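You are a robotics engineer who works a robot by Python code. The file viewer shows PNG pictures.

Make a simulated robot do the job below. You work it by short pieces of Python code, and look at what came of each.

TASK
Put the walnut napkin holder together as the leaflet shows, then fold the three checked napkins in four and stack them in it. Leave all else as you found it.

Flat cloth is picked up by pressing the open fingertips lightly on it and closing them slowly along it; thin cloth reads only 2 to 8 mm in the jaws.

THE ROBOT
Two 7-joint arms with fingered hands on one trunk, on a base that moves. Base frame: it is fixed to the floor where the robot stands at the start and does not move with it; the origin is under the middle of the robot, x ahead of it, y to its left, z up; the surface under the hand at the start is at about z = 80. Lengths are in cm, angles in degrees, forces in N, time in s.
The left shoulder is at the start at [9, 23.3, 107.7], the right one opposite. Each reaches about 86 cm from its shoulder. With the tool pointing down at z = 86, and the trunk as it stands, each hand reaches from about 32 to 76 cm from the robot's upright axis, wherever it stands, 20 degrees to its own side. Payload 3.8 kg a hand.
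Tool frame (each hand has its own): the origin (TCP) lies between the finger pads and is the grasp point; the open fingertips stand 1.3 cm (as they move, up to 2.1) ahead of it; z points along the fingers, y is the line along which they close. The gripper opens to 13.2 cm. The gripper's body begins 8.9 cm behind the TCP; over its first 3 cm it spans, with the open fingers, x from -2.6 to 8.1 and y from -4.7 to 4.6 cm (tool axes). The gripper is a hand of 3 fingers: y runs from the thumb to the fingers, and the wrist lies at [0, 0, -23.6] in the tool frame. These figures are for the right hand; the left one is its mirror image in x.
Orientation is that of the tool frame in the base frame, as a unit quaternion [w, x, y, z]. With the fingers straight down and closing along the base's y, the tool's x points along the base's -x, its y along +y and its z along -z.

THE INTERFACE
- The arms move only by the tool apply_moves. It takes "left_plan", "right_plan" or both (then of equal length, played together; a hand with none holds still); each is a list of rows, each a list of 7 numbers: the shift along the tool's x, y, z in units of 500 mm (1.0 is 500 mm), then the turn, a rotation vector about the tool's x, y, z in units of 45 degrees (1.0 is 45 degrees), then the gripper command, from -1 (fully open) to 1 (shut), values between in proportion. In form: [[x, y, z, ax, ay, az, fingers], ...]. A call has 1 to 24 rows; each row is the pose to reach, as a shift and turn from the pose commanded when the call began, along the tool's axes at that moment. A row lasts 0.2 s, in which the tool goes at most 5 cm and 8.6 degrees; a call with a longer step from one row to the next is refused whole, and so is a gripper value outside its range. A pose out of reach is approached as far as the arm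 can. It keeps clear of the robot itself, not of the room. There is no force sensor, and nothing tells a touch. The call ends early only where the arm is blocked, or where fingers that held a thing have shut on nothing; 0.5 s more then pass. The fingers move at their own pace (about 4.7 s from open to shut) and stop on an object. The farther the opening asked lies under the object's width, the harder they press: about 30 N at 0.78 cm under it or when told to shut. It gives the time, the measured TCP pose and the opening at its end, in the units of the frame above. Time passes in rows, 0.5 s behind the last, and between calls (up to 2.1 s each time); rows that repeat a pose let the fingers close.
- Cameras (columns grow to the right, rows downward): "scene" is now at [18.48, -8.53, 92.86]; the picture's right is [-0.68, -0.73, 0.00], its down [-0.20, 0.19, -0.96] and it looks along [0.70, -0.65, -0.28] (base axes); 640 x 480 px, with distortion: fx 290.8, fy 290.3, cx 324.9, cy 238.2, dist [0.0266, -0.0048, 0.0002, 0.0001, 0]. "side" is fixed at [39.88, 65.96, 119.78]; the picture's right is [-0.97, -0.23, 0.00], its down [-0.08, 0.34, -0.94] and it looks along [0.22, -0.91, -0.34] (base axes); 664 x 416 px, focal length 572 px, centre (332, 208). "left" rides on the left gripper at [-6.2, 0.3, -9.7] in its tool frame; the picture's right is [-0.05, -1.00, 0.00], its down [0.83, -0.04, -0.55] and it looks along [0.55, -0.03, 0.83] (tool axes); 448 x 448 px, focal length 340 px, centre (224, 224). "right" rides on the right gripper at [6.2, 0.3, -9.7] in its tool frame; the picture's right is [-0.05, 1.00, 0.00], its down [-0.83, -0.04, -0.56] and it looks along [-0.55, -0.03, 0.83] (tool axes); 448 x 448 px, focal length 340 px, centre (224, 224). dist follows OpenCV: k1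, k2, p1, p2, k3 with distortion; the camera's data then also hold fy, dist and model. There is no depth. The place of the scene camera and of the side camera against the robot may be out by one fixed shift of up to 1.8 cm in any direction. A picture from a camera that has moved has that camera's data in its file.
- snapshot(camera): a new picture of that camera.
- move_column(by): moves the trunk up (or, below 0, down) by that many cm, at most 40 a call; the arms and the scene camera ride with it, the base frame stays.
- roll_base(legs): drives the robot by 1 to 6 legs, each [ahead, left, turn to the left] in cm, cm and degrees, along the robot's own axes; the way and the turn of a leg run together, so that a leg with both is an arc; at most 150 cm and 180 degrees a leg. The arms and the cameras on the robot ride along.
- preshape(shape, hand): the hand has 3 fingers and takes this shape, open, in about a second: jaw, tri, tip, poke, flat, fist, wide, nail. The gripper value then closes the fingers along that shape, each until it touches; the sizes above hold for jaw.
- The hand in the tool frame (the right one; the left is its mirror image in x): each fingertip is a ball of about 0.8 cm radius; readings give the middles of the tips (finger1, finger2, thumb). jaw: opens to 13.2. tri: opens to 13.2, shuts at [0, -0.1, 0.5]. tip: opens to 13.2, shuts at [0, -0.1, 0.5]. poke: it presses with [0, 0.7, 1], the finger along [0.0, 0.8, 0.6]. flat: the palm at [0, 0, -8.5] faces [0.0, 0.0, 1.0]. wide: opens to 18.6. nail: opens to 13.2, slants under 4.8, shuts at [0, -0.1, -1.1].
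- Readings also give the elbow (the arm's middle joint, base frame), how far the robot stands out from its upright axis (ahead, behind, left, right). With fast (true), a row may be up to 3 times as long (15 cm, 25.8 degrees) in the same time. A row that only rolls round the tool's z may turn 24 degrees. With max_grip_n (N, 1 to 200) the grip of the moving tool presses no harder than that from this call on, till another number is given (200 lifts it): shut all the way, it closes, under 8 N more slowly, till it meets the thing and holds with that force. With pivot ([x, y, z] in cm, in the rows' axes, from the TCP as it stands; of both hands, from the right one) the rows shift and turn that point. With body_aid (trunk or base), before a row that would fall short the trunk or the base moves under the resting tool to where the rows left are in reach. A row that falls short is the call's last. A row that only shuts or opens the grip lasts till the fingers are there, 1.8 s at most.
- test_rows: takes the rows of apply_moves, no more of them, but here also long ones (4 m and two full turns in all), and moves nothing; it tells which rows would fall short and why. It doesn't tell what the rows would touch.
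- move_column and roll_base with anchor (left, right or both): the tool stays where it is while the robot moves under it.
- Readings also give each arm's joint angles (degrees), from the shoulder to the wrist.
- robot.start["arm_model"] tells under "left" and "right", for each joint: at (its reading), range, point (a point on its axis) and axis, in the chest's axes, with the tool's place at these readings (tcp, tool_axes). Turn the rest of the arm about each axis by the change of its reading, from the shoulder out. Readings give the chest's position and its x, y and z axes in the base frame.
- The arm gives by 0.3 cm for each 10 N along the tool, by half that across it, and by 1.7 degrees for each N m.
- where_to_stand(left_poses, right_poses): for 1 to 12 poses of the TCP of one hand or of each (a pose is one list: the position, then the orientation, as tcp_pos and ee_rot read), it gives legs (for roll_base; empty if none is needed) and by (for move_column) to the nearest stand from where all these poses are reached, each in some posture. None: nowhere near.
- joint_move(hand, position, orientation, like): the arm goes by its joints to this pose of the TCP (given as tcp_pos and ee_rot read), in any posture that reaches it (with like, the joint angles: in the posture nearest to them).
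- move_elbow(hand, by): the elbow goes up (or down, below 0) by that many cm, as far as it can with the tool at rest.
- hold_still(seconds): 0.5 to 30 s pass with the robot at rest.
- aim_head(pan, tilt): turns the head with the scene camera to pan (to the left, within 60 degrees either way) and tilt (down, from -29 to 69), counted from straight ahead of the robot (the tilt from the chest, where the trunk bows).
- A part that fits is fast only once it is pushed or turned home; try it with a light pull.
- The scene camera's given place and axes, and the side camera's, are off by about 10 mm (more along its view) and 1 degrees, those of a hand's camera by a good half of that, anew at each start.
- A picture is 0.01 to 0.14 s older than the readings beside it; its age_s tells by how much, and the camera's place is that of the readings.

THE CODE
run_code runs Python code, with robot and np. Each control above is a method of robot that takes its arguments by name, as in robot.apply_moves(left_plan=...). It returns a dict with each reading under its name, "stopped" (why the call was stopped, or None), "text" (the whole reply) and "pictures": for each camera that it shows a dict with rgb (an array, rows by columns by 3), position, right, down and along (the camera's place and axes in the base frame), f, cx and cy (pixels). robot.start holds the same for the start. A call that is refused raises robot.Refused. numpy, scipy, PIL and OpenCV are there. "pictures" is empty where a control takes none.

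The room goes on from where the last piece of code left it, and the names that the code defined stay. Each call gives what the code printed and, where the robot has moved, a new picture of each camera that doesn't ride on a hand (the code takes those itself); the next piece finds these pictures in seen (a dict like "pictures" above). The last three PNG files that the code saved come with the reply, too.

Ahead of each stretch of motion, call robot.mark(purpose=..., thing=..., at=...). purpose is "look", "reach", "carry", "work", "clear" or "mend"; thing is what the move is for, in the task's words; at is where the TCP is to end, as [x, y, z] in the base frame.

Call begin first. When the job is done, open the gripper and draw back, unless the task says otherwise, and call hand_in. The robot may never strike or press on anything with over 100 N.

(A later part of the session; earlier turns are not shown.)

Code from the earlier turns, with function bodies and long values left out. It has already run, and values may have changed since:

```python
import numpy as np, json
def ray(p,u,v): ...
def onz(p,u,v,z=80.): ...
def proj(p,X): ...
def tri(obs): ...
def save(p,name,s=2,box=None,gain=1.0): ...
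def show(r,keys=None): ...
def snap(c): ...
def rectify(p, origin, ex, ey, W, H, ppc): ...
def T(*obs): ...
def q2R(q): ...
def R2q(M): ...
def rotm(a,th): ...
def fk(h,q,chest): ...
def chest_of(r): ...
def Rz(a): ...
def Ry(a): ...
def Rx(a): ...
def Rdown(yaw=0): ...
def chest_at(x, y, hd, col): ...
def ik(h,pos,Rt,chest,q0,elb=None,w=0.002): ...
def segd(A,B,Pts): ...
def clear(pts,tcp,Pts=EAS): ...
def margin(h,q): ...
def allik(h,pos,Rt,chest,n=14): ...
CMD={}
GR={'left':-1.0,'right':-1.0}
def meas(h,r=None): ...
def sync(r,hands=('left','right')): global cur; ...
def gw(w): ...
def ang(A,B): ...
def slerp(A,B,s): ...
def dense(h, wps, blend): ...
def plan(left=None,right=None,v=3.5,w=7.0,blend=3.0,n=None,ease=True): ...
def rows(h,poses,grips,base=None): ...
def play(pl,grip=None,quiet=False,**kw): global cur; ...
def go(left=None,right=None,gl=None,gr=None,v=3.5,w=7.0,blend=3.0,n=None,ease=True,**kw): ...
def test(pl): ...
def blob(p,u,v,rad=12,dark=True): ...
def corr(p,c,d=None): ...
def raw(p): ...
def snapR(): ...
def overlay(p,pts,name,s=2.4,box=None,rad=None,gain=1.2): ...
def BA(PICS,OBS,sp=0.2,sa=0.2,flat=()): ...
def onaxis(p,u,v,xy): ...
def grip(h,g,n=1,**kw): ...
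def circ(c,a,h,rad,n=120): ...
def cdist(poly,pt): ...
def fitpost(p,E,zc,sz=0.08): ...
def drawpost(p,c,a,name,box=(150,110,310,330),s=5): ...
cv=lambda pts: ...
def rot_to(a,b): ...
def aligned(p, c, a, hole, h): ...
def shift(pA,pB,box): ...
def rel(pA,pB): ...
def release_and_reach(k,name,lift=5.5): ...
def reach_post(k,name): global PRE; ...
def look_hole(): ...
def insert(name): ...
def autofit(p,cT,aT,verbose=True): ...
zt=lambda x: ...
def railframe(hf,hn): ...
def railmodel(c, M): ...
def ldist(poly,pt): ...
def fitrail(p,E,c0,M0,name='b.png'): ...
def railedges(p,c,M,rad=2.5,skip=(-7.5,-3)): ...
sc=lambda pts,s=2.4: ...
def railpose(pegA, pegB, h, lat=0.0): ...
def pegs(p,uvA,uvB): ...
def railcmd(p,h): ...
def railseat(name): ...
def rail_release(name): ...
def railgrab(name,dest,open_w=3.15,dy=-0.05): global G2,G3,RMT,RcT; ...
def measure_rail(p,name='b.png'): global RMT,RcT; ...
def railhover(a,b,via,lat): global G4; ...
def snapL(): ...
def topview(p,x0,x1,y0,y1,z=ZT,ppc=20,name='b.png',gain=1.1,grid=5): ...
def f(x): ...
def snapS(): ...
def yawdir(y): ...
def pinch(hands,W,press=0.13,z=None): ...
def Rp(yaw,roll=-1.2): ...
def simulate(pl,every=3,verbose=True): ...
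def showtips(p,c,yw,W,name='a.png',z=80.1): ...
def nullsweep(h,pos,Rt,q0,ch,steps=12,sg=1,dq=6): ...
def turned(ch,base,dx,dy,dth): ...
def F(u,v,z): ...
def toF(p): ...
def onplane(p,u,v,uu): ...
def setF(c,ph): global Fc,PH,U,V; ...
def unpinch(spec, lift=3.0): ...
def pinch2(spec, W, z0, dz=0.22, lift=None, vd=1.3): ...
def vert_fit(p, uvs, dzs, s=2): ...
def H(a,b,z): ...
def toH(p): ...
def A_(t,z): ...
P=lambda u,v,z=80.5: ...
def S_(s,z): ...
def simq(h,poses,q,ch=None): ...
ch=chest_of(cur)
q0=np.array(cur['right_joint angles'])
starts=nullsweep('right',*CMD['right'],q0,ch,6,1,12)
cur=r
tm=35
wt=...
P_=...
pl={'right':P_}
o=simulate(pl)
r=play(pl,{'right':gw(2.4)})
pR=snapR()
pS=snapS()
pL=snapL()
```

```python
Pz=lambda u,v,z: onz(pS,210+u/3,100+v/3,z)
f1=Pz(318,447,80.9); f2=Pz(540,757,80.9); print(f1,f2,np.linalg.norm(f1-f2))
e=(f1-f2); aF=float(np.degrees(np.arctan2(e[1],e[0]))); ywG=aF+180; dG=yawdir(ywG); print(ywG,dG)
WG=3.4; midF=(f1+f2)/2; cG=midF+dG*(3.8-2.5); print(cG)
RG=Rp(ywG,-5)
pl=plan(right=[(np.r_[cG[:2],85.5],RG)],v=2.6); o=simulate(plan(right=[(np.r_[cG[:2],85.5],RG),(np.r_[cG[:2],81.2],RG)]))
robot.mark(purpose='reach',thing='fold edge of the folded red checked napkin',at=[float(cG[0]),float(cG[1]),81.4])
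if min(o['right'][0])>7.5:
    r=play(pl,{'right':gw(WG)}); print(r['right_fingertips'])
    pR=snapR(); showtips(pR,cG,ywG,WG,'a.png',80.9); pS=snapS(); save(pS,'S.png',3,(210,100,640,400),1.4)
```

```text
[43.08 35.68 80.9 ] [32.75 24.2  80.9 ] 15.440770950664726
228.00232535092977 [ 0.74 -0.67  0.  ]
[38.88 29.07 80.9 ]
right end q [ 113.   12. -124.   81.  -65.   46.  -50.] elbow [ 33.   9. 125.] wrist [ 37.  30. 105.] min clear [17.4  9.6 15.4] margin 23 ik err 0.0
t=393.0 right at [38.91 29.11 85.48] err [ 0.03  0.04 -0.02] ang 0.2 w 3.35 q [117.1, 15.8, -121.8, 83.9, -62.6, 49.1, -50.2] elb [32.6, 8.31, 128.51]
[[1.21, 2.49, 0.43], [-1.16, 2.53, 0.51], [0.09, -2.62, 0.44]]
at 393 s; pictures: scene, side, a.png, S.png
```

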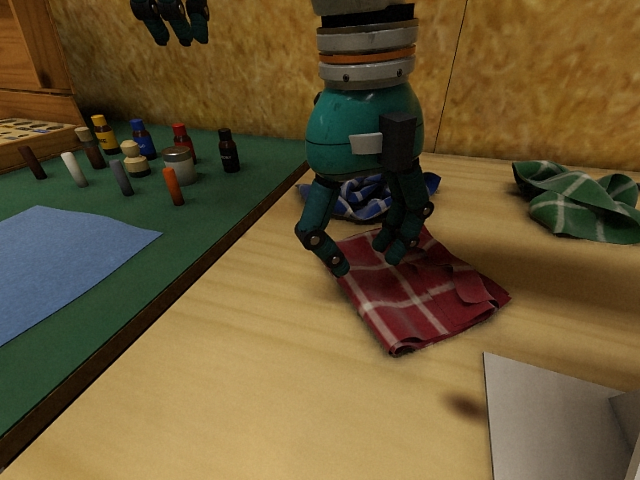

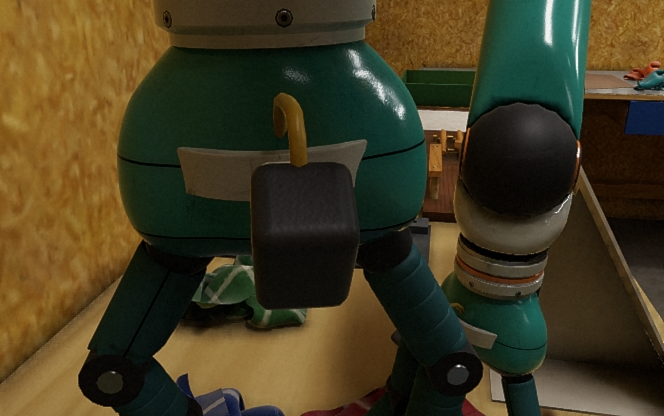

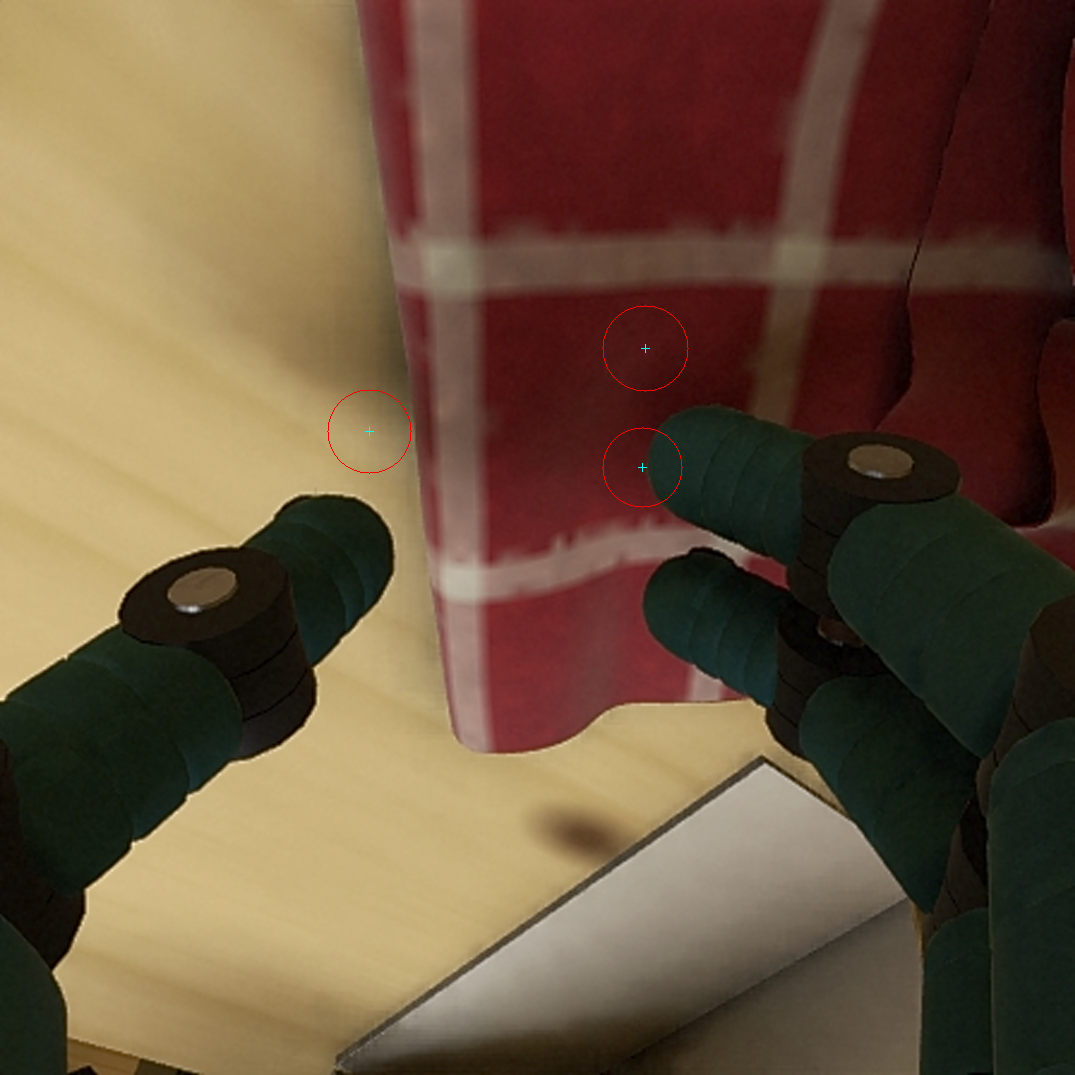

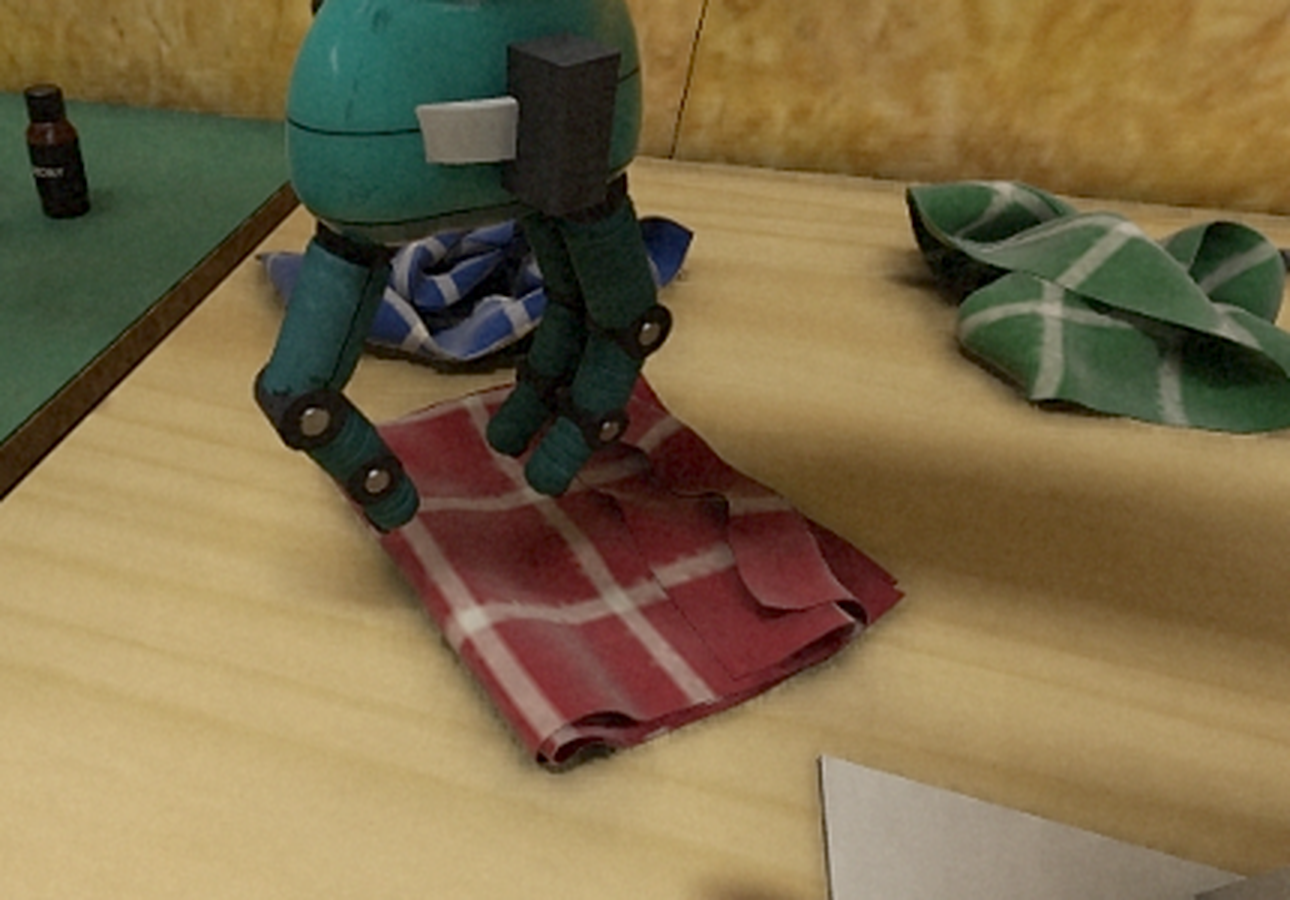

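```python
print(meas('right')[0],cur['t'])
def foldgrip(h,c,Rr,W,z0=81.4,dz=0.15):
    d=Rr[:,1].copy(); d[2]=0; d/=np.linalg.norm(d)
    pl=plan(**{h:[(np.r_[c[:2],z0+2.2],Rr),(np.r_[c[:2],z0],Rr)]},v=1.3,blend=0.8); n=len(pl[h]); p=pl[h][-1][0]
    ws=list(np.arange(W-0.4,0.3,-0.4))+[0,0,0]; tot=(W+1.7)/2-0.75; m=len(ws)-3
    pl[h]+=[(p+d*tot*min(1,(i+1)/m)-[0,0,dz*min(1,(i+1)/m)],Rr) for i in range(len(ws))]
    r=play(pl,{h:[GR[h]]*n+[gw(w) for w in ws]}); print(r[h+'_fingertips']); return r
cG2=cG-0.4*dG
r=foldgrip('right',cG2,RG,WG)
pR=snapR(); save(pR,'a.png',2,None,1.5)
p0=CMD['right'][0]
robot.mark(purpose='carry',thing='folded red checked napkin',at=[float(p0[0]),float(p0[1]),87])
r=go(right=[(p0+[0,0,2.5],RG),(p0+dG*1.0+[0,0,6],Rp(ywG,0))],v=1.8); print(r['right_fingertips'])
pR=snapR(); save(pR,'R.png',2,None,1.5); pS=snapS(); save(pS,'S.png',3,(210,100,640,400),1.4)
```

```text
[38.91 29.11 85.48] 393.0
t=396.4 right at [39.92 28.15 81.39] err [-0.    0.02  0.14] ang 0.14 w 0.85 q [112.1, 14.2, -123.9, 80.5, -65.3, 46.8, -51.0] elb [33.28, 8.28, 125.41]
[[1.21, 0.74, 0.26], [-1.17, 0.68, 0.33], [-0.04, -0.48, 0.02]]
t=398.2 right at [40.74 27.46 87.31] err [ 0.07 -0.    0.06] ang 0.28 w 0.6 q [115.6, 23.0, -119.5, 84.7, -60.0, 49.8, -57.9] elb [34.09, 4.49, 128.9]
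[[1.21, 0.74, 0.26], [-1.29, 0.61, 0.31], [-0.05, -0.44, -0.04]]
at 398 s; pictures: scene, side, a.png, R.png, S.png
```

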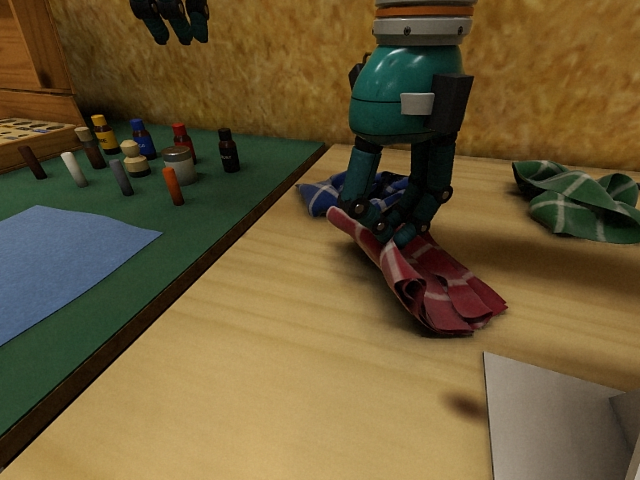

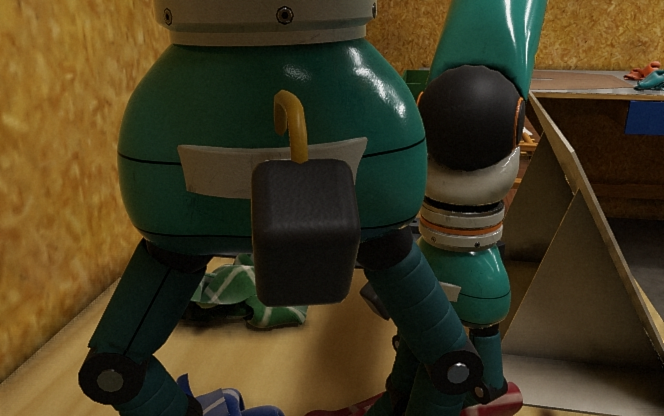

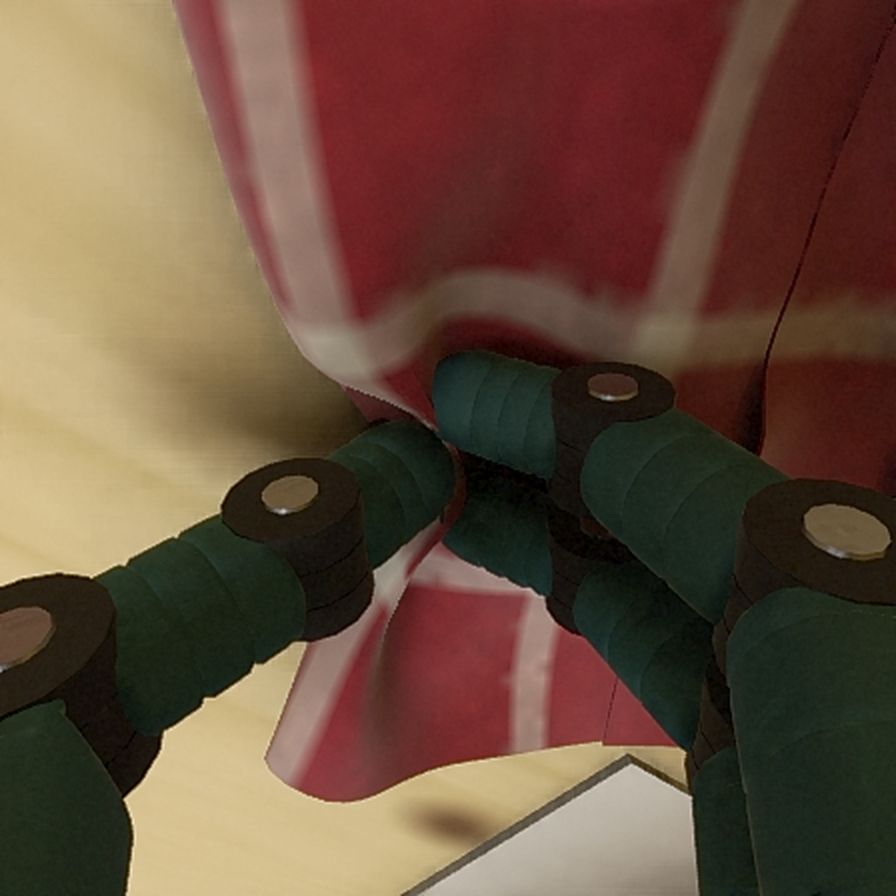

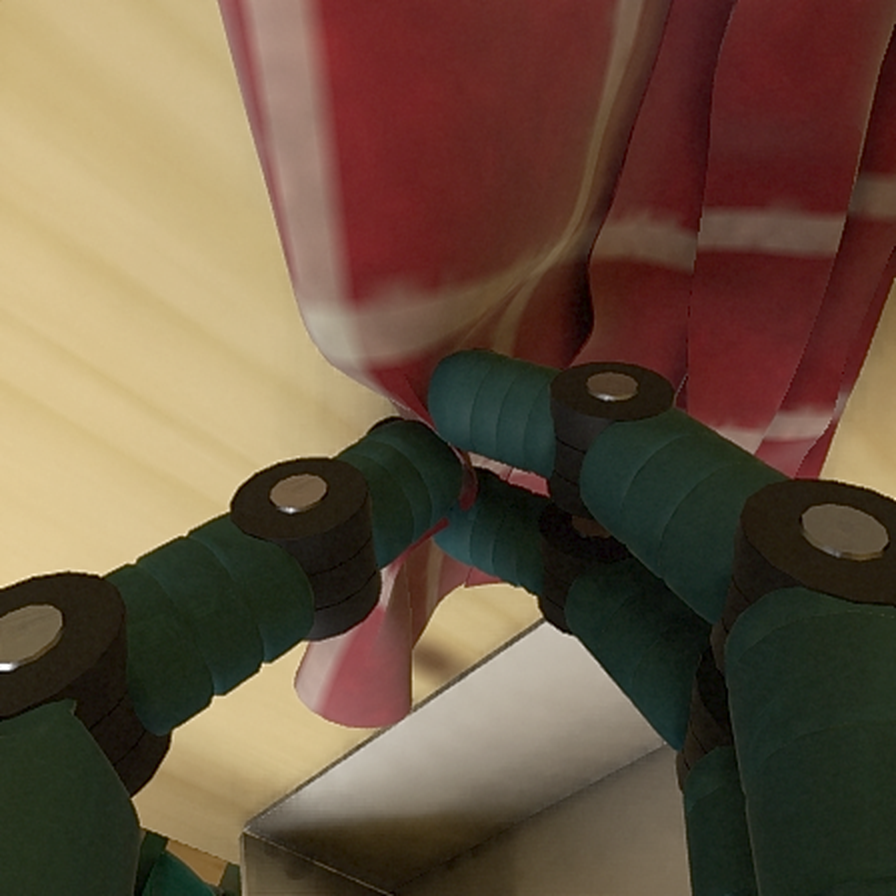

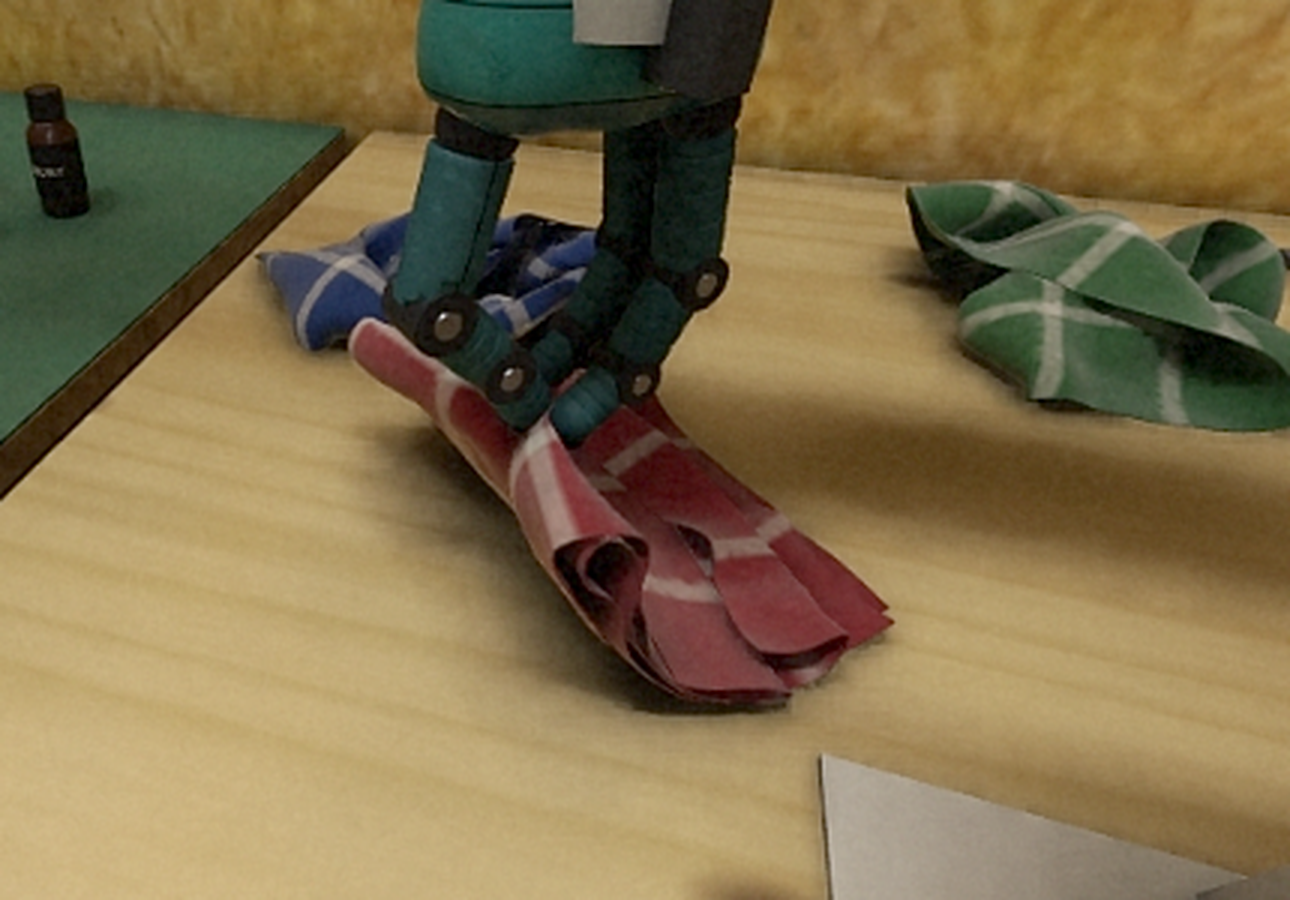

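```python
p1=CMD['right'][0]
robot.mark(purpose='carry',thing='folded red checked napkin',at=[44,24,100])
r=go(right=[(p1+dG*3+[0,0,7],Rp(ywG-4,0)),(p1+dG*4.5+[0,0,12.5],Rp(ywG-10,0))],v=2.0); print(r['right_fingertips'])
pR=snapR(); save(pR,'R.png',2,None,1.5); pS=snapS(); save(pS,'S.png',3,(260,0,640,330),1.4); pL=snapL(); save(pL,'L.png',3,(0,150,300,448),1.4)
```

```text
t=400.5 right at [44.04 24.48 99.78] err [0.03 0.03 0.03] ang 0.21 w 0.6 q [125.0, 34.0, -116.1, 85.0, -51.7, 62.2, -58.2] elb [32.6, -0.3, 135.58]
[[1.21, 0.74, 0.26], [-1.29, 0.61, 0.31], [-0.05, -0.44, -0.04]]
at 401 s; pictures: scene, side, R.png, S.png, L.png
```

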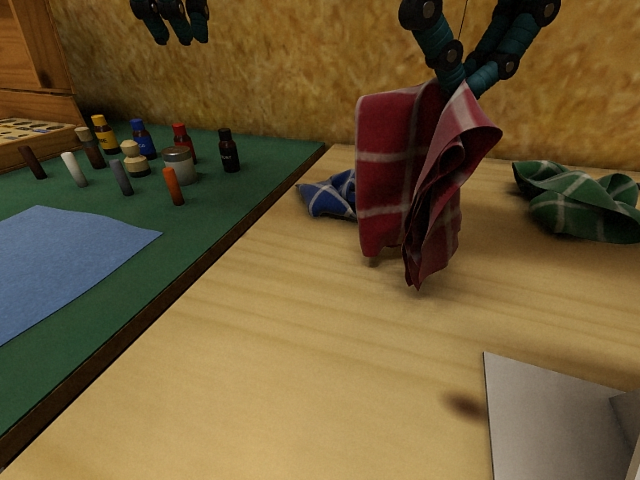

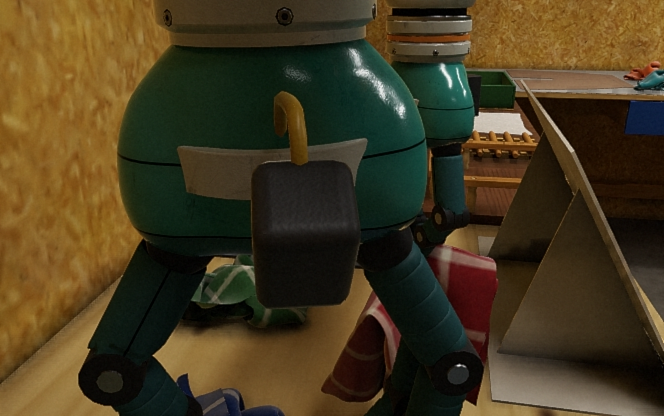

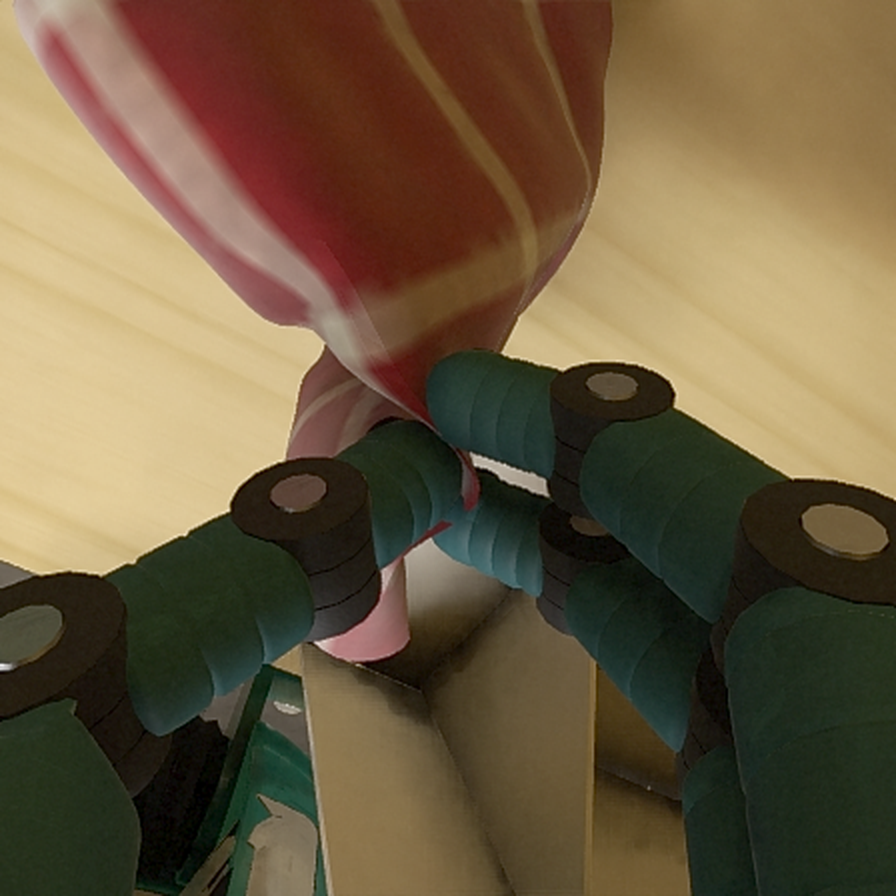

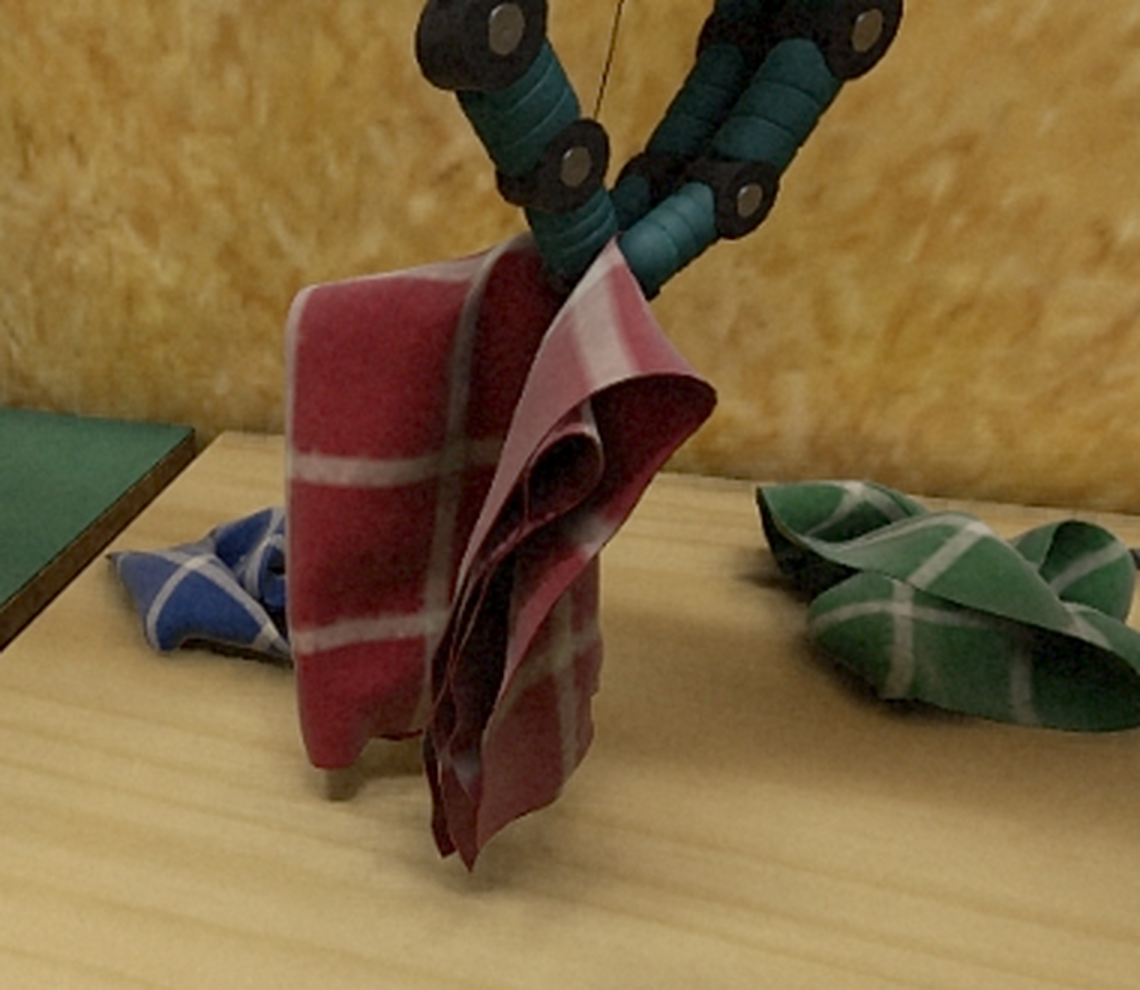

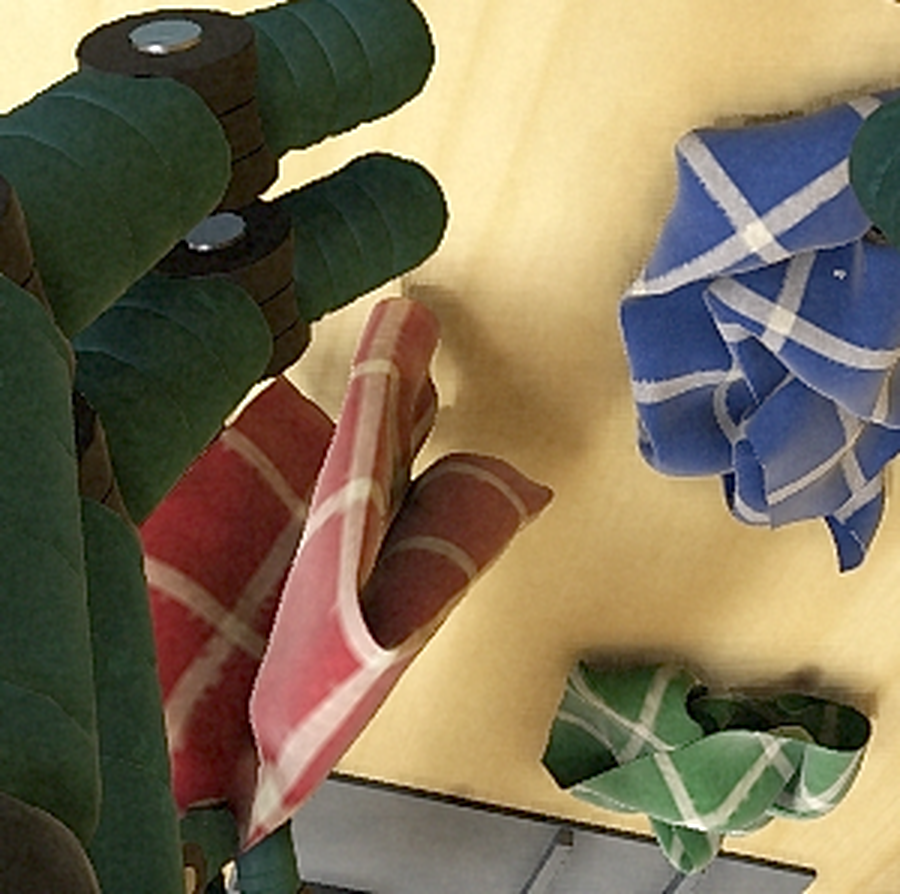

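```python
RH=Rp(93.6,0); zf=82.2; HL=16.8
wa=[(np.array([47,2,105.]),Rp(180,0)),(np.array([45,-26,108.5]),Rp(135,0)),(H(-2,0,107.5),Rp(100,0)),(H(-13,0,zf+HL+2.5),RH)]
wb=[(H(-13,0,zf+HL),RH),(H(-9,0,zf+HL-3.5),RH),(H(-3.5,0,zf+8.5),RH),(H(2,0,zf+4.8),RH),(H(4.8,0,zf+3.2),RH)]
pl=plan(right=wa,left=[(np.array([30,48,99.]),Rp(125))],v=3,w=5.5,blend=5); simulate(pl); test(pl); print(len(pl['right']))
pl2=plan(right=wa+wb,v=3,blend=2); simulate(pl2); test(pl2);
```

```text
left end q [ 91.  75. -77. 118. -80.  83.  84.] elbow [  9.  69. 126.] wrist [ 30.  48. 123.] min clear [45.2 36.  32.4] margin 23 ik err 0.01
right end q [ 77. 145. -99. 100. -65.  73. -26.] elbow [ -5. -34. 133.] wrist [ 21. -47. 125.] min clear [24.6 21.8 12.7] margin 2 ik err 0.0
every row is in reach
left fingertips at the last pose, as now bent (base frame): [[26.6, 47.1, 98.5], [28.0, 45.1, 98.5], [32.9, 50.0, 98.5]]
right fingertips at the last pose, as now bent (base frame): [[19.9, -48.1, 101.2], [19.9, -45.7, 101.2], [20.9, -46.8, 101.5]]
31
right end q [  68.  105. -107.   73.  -54.   53.  -22.] elbow [ 16. -35. 126.] wrist [ 38. -46. 109.] min clear [24.6 19.9 12.7] margin 2 ik err 0.01
every row is in reach
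right fingertips at the last pose, as now bent (base frame): [[37.7, -46.9, 85.1], [37.6, -44.5, 85.1], [38.7, -45.7, 85.4]]
at 401 s; pictures: scene, side
```

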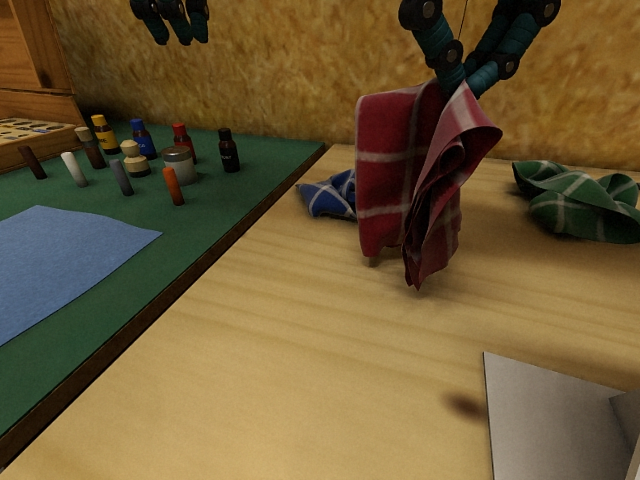

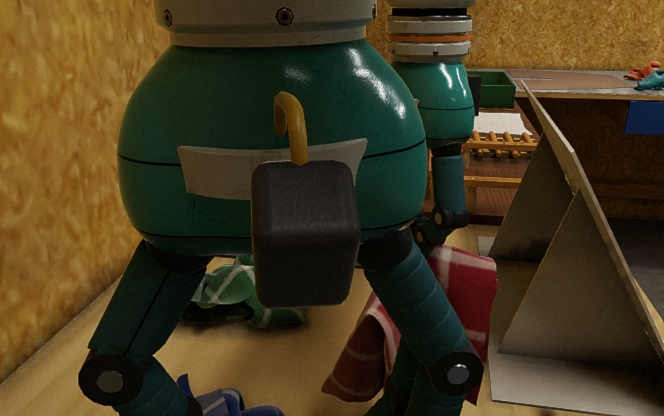

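```python
robot.mark(purpose='carry',thing='folded red checked napkin into the holder',at=[float(x) for x in H(4.8,0,zf+3.2)])
r=play(pl); print(r['right_fingertips'])
pR=snapR(); save(pR,'R.png',2,None,1.5)
```

```text
t=408.7 left at [29.97 47.98 98.95] err [-0.03 -0.02 -0.05] ang 0.23 w 5.08 q [91.4, 74.9, -77.9, 117.9, -80.1, 83.0, 84.1] elb [9.0, 68.81, 125.79]
t=408.7 right at [ 20.59 -46.79 101.54] err [0.06 0.03 0.04] ang 0.26 w 0.47 q [94.6, 146.7, -103.4, 99.3, -75.7, 83.1, -22.0] elb [-6.71, -34.79, 127.99]
[[1.21, 0.74, 0.26], [-1.18, 0.52, 0.28], [0.01, -0.34, 0.02]]
at 409 s; pictures: scene, side, R.png
```

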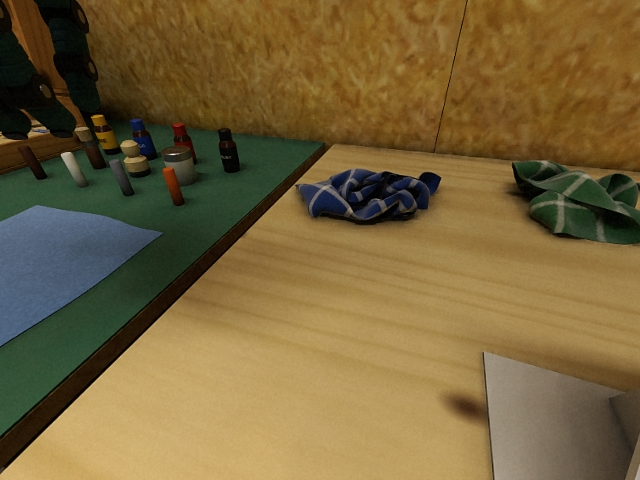

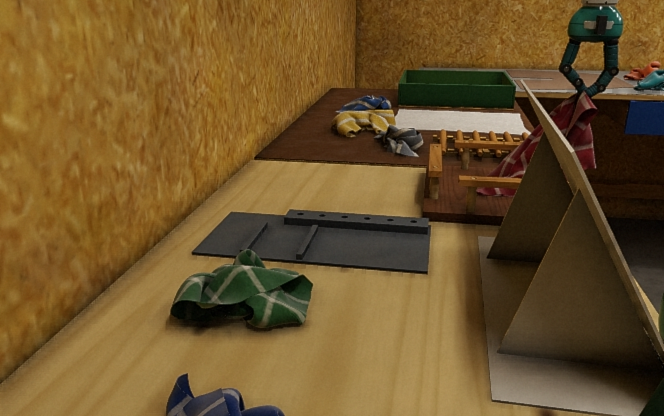

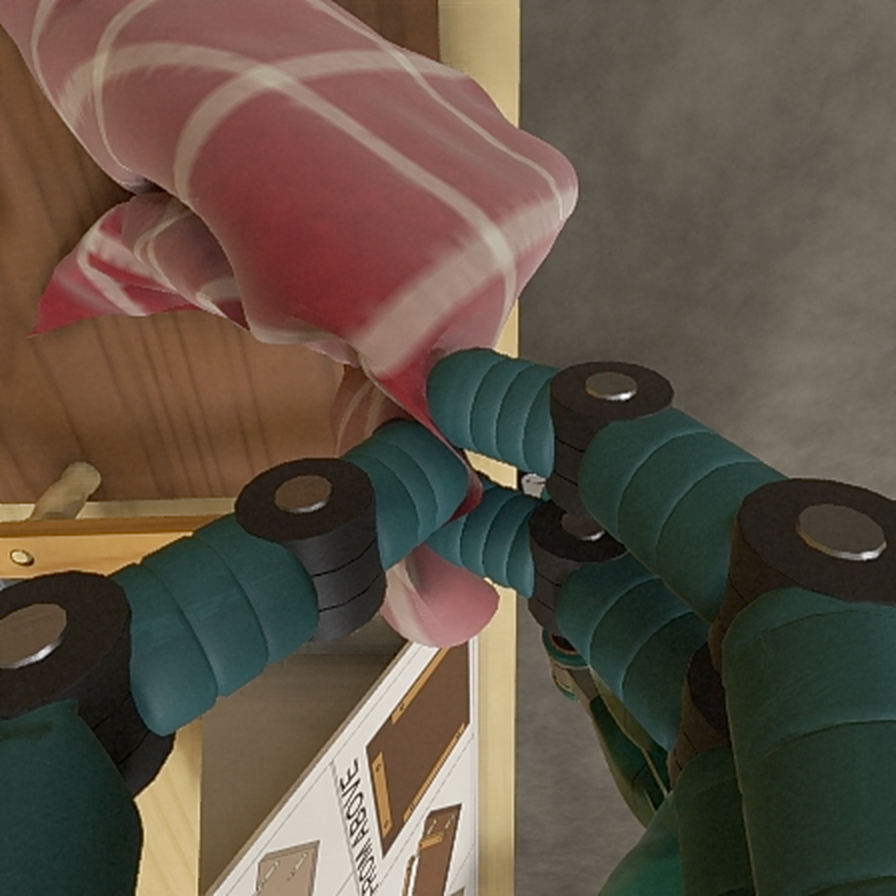

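```python
ims=[snap('side') for i in range(5)]; pD=dict(ims[0]); pD['rgb']=np.mean([i['rgb'].astype(float) for i in ims],0).astype(np.uint8)
save(pD,'D.png',5,(410,50,630,240),1.5)
```

```text
at 410 s; pictures: D.png
```

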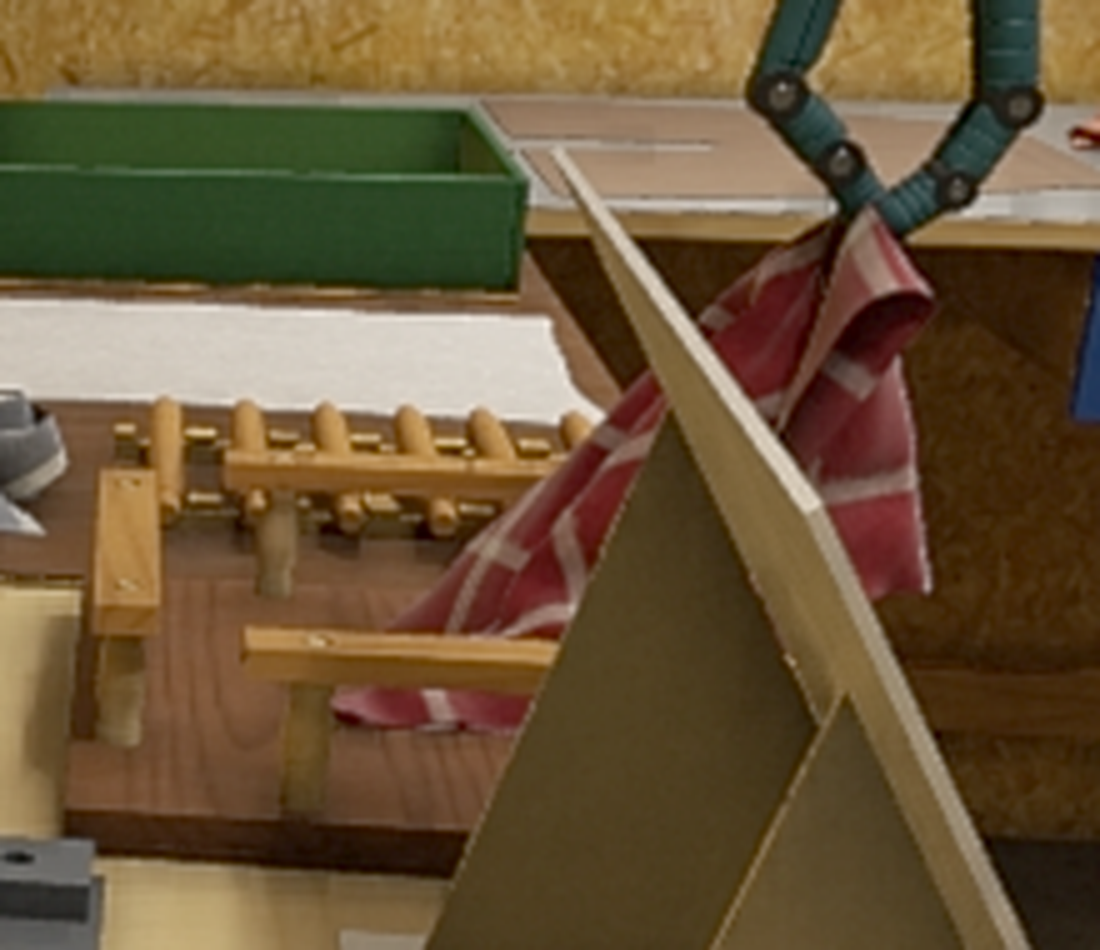

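```python
robot.mark(purpose='mend',thing='red checked napkin that came unfolded: lift it out',at=[float(x) for x in H(1,0,121)])
pl=plan(right=[(H(-5,0,110),RH),(H(1,0,121),Rp(100,0))],v=2.5,blend=4); simulate(pl); test(pl)
r=play(pl); print(r['right_fingertips'])
pD=snap('side'); save(pD,'D.png',4,(380,0,630,240),1.5); pR=snapR(); save(pR,'R.png',2,None,1.5)
```

```text
right end q [ 60. 118. -42.  61. -75. 113. -28.] elbow [ 10. -35. 132.] wrist [ 35. -46. 145.] min clear [29.2 31.3 23.1] margin 2 ik err 0.0
every row is in reach
right fingertips at the last pose, as now bent (base frame): [[34.0, -47.2, 120.7], [33.8, -44.8, 120.7], [34.8, -45.9, 121.0]]
t=412.4 right at [ 34.54 -45.86 121.02] err [0.04 0.08 0.02] ang 0.26 w 0.47 q [74.2, 117.0, -51.4, 61.9, -79.2, 115.2, -27.1] elb [9.91, -35.2, 131.51]
[[1.21, 0.74, 0.26], [-1.18, 0.52, 0.28], [0.01, -0.34, 0.02]]
at 413 s; pictures: scene, side, D.png, R.png
```

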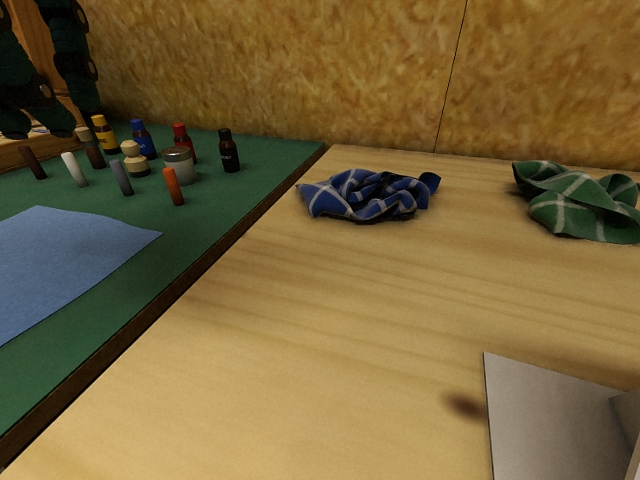

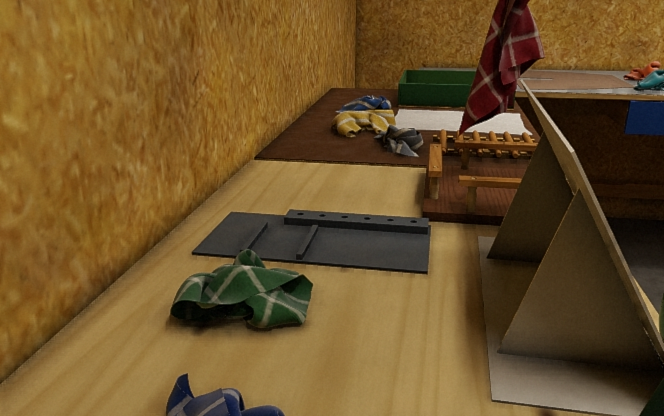

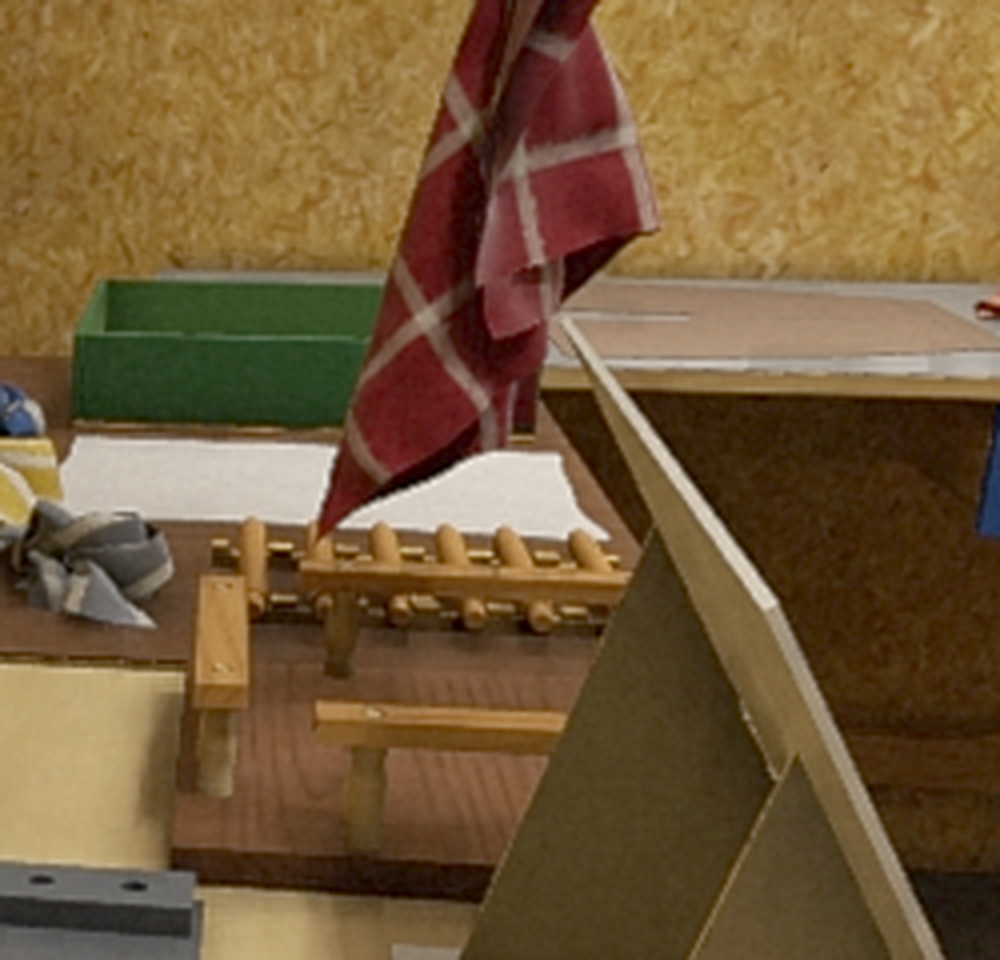

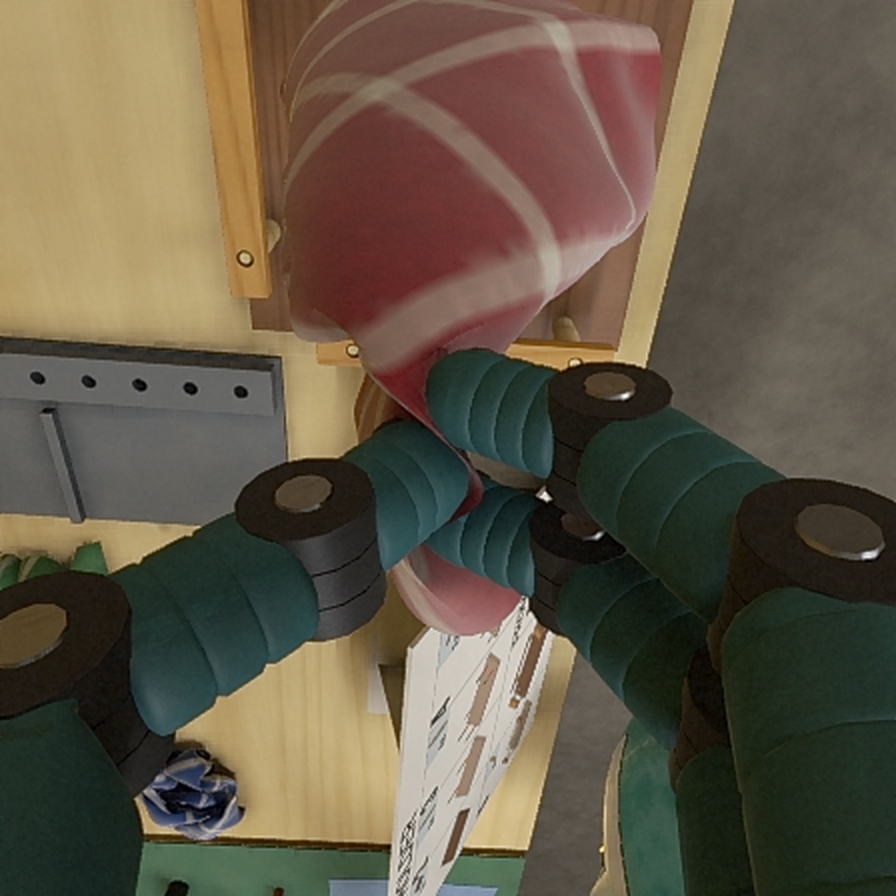

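```python
robot.mark(purpose='mend',thing='red checked napkin: back to the table',at=[48,20,110])
pl=plan(right=[(np.array([46,-32,119.]),Rp(95,0)),(np.array([49,0,114.]),Rp(85,0)),(np.array([48,20,110.]),Rp(75,0))],v=3.3,blend=6); simulate(pl); test(pl)
r=play(pl); print(r['right_fingertips'])
pS=snapS(); save(pS,'S.png',2,None,1.4); pD=snap('side'); save(pD,'D.png',2,None,1.4)
```

```text
right end q [-55. 145.  77. 103. -62.  60.  80.] elbow [ 25. -21. 135.] wrist [ 40.   5. 133.] min clear [26.4 26.2 17.1] margin 2 ik err 11.23
right hand would fall short: row 16, 17, 18, 19, 20, 21, 22, 23 (row 16: joint 2 at its end (1 is at the shoulder); short by 1.3 cm and 0.0 degrees; another posture of the arm reaches the last pose; with body_aid the robot looks for a place from which the rows are in reach)
right fingertips at the last pose, as now bent (base frame): [[47.0, 19.0, 109.7], [47.8, 21.3, 109.7], [48.3, 19.9, 110.0]]
t=418.1 right at [ 48.77  -0.39 114.04] err [  0.77 -20.39   4.04] ang 10.23 w 0.47 q [116.0, 73.0, -92.7, 89.8, -65.2, 93.7, 56.4] elb [28.19, -21.81, 134.71]
[[1.21, 0.74, 0.26], [-1.18, 0.52, 0.28], [0.01, -0.34, 0.02]]
at 419 s; pictures: scene, side, S.png, D.png
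```

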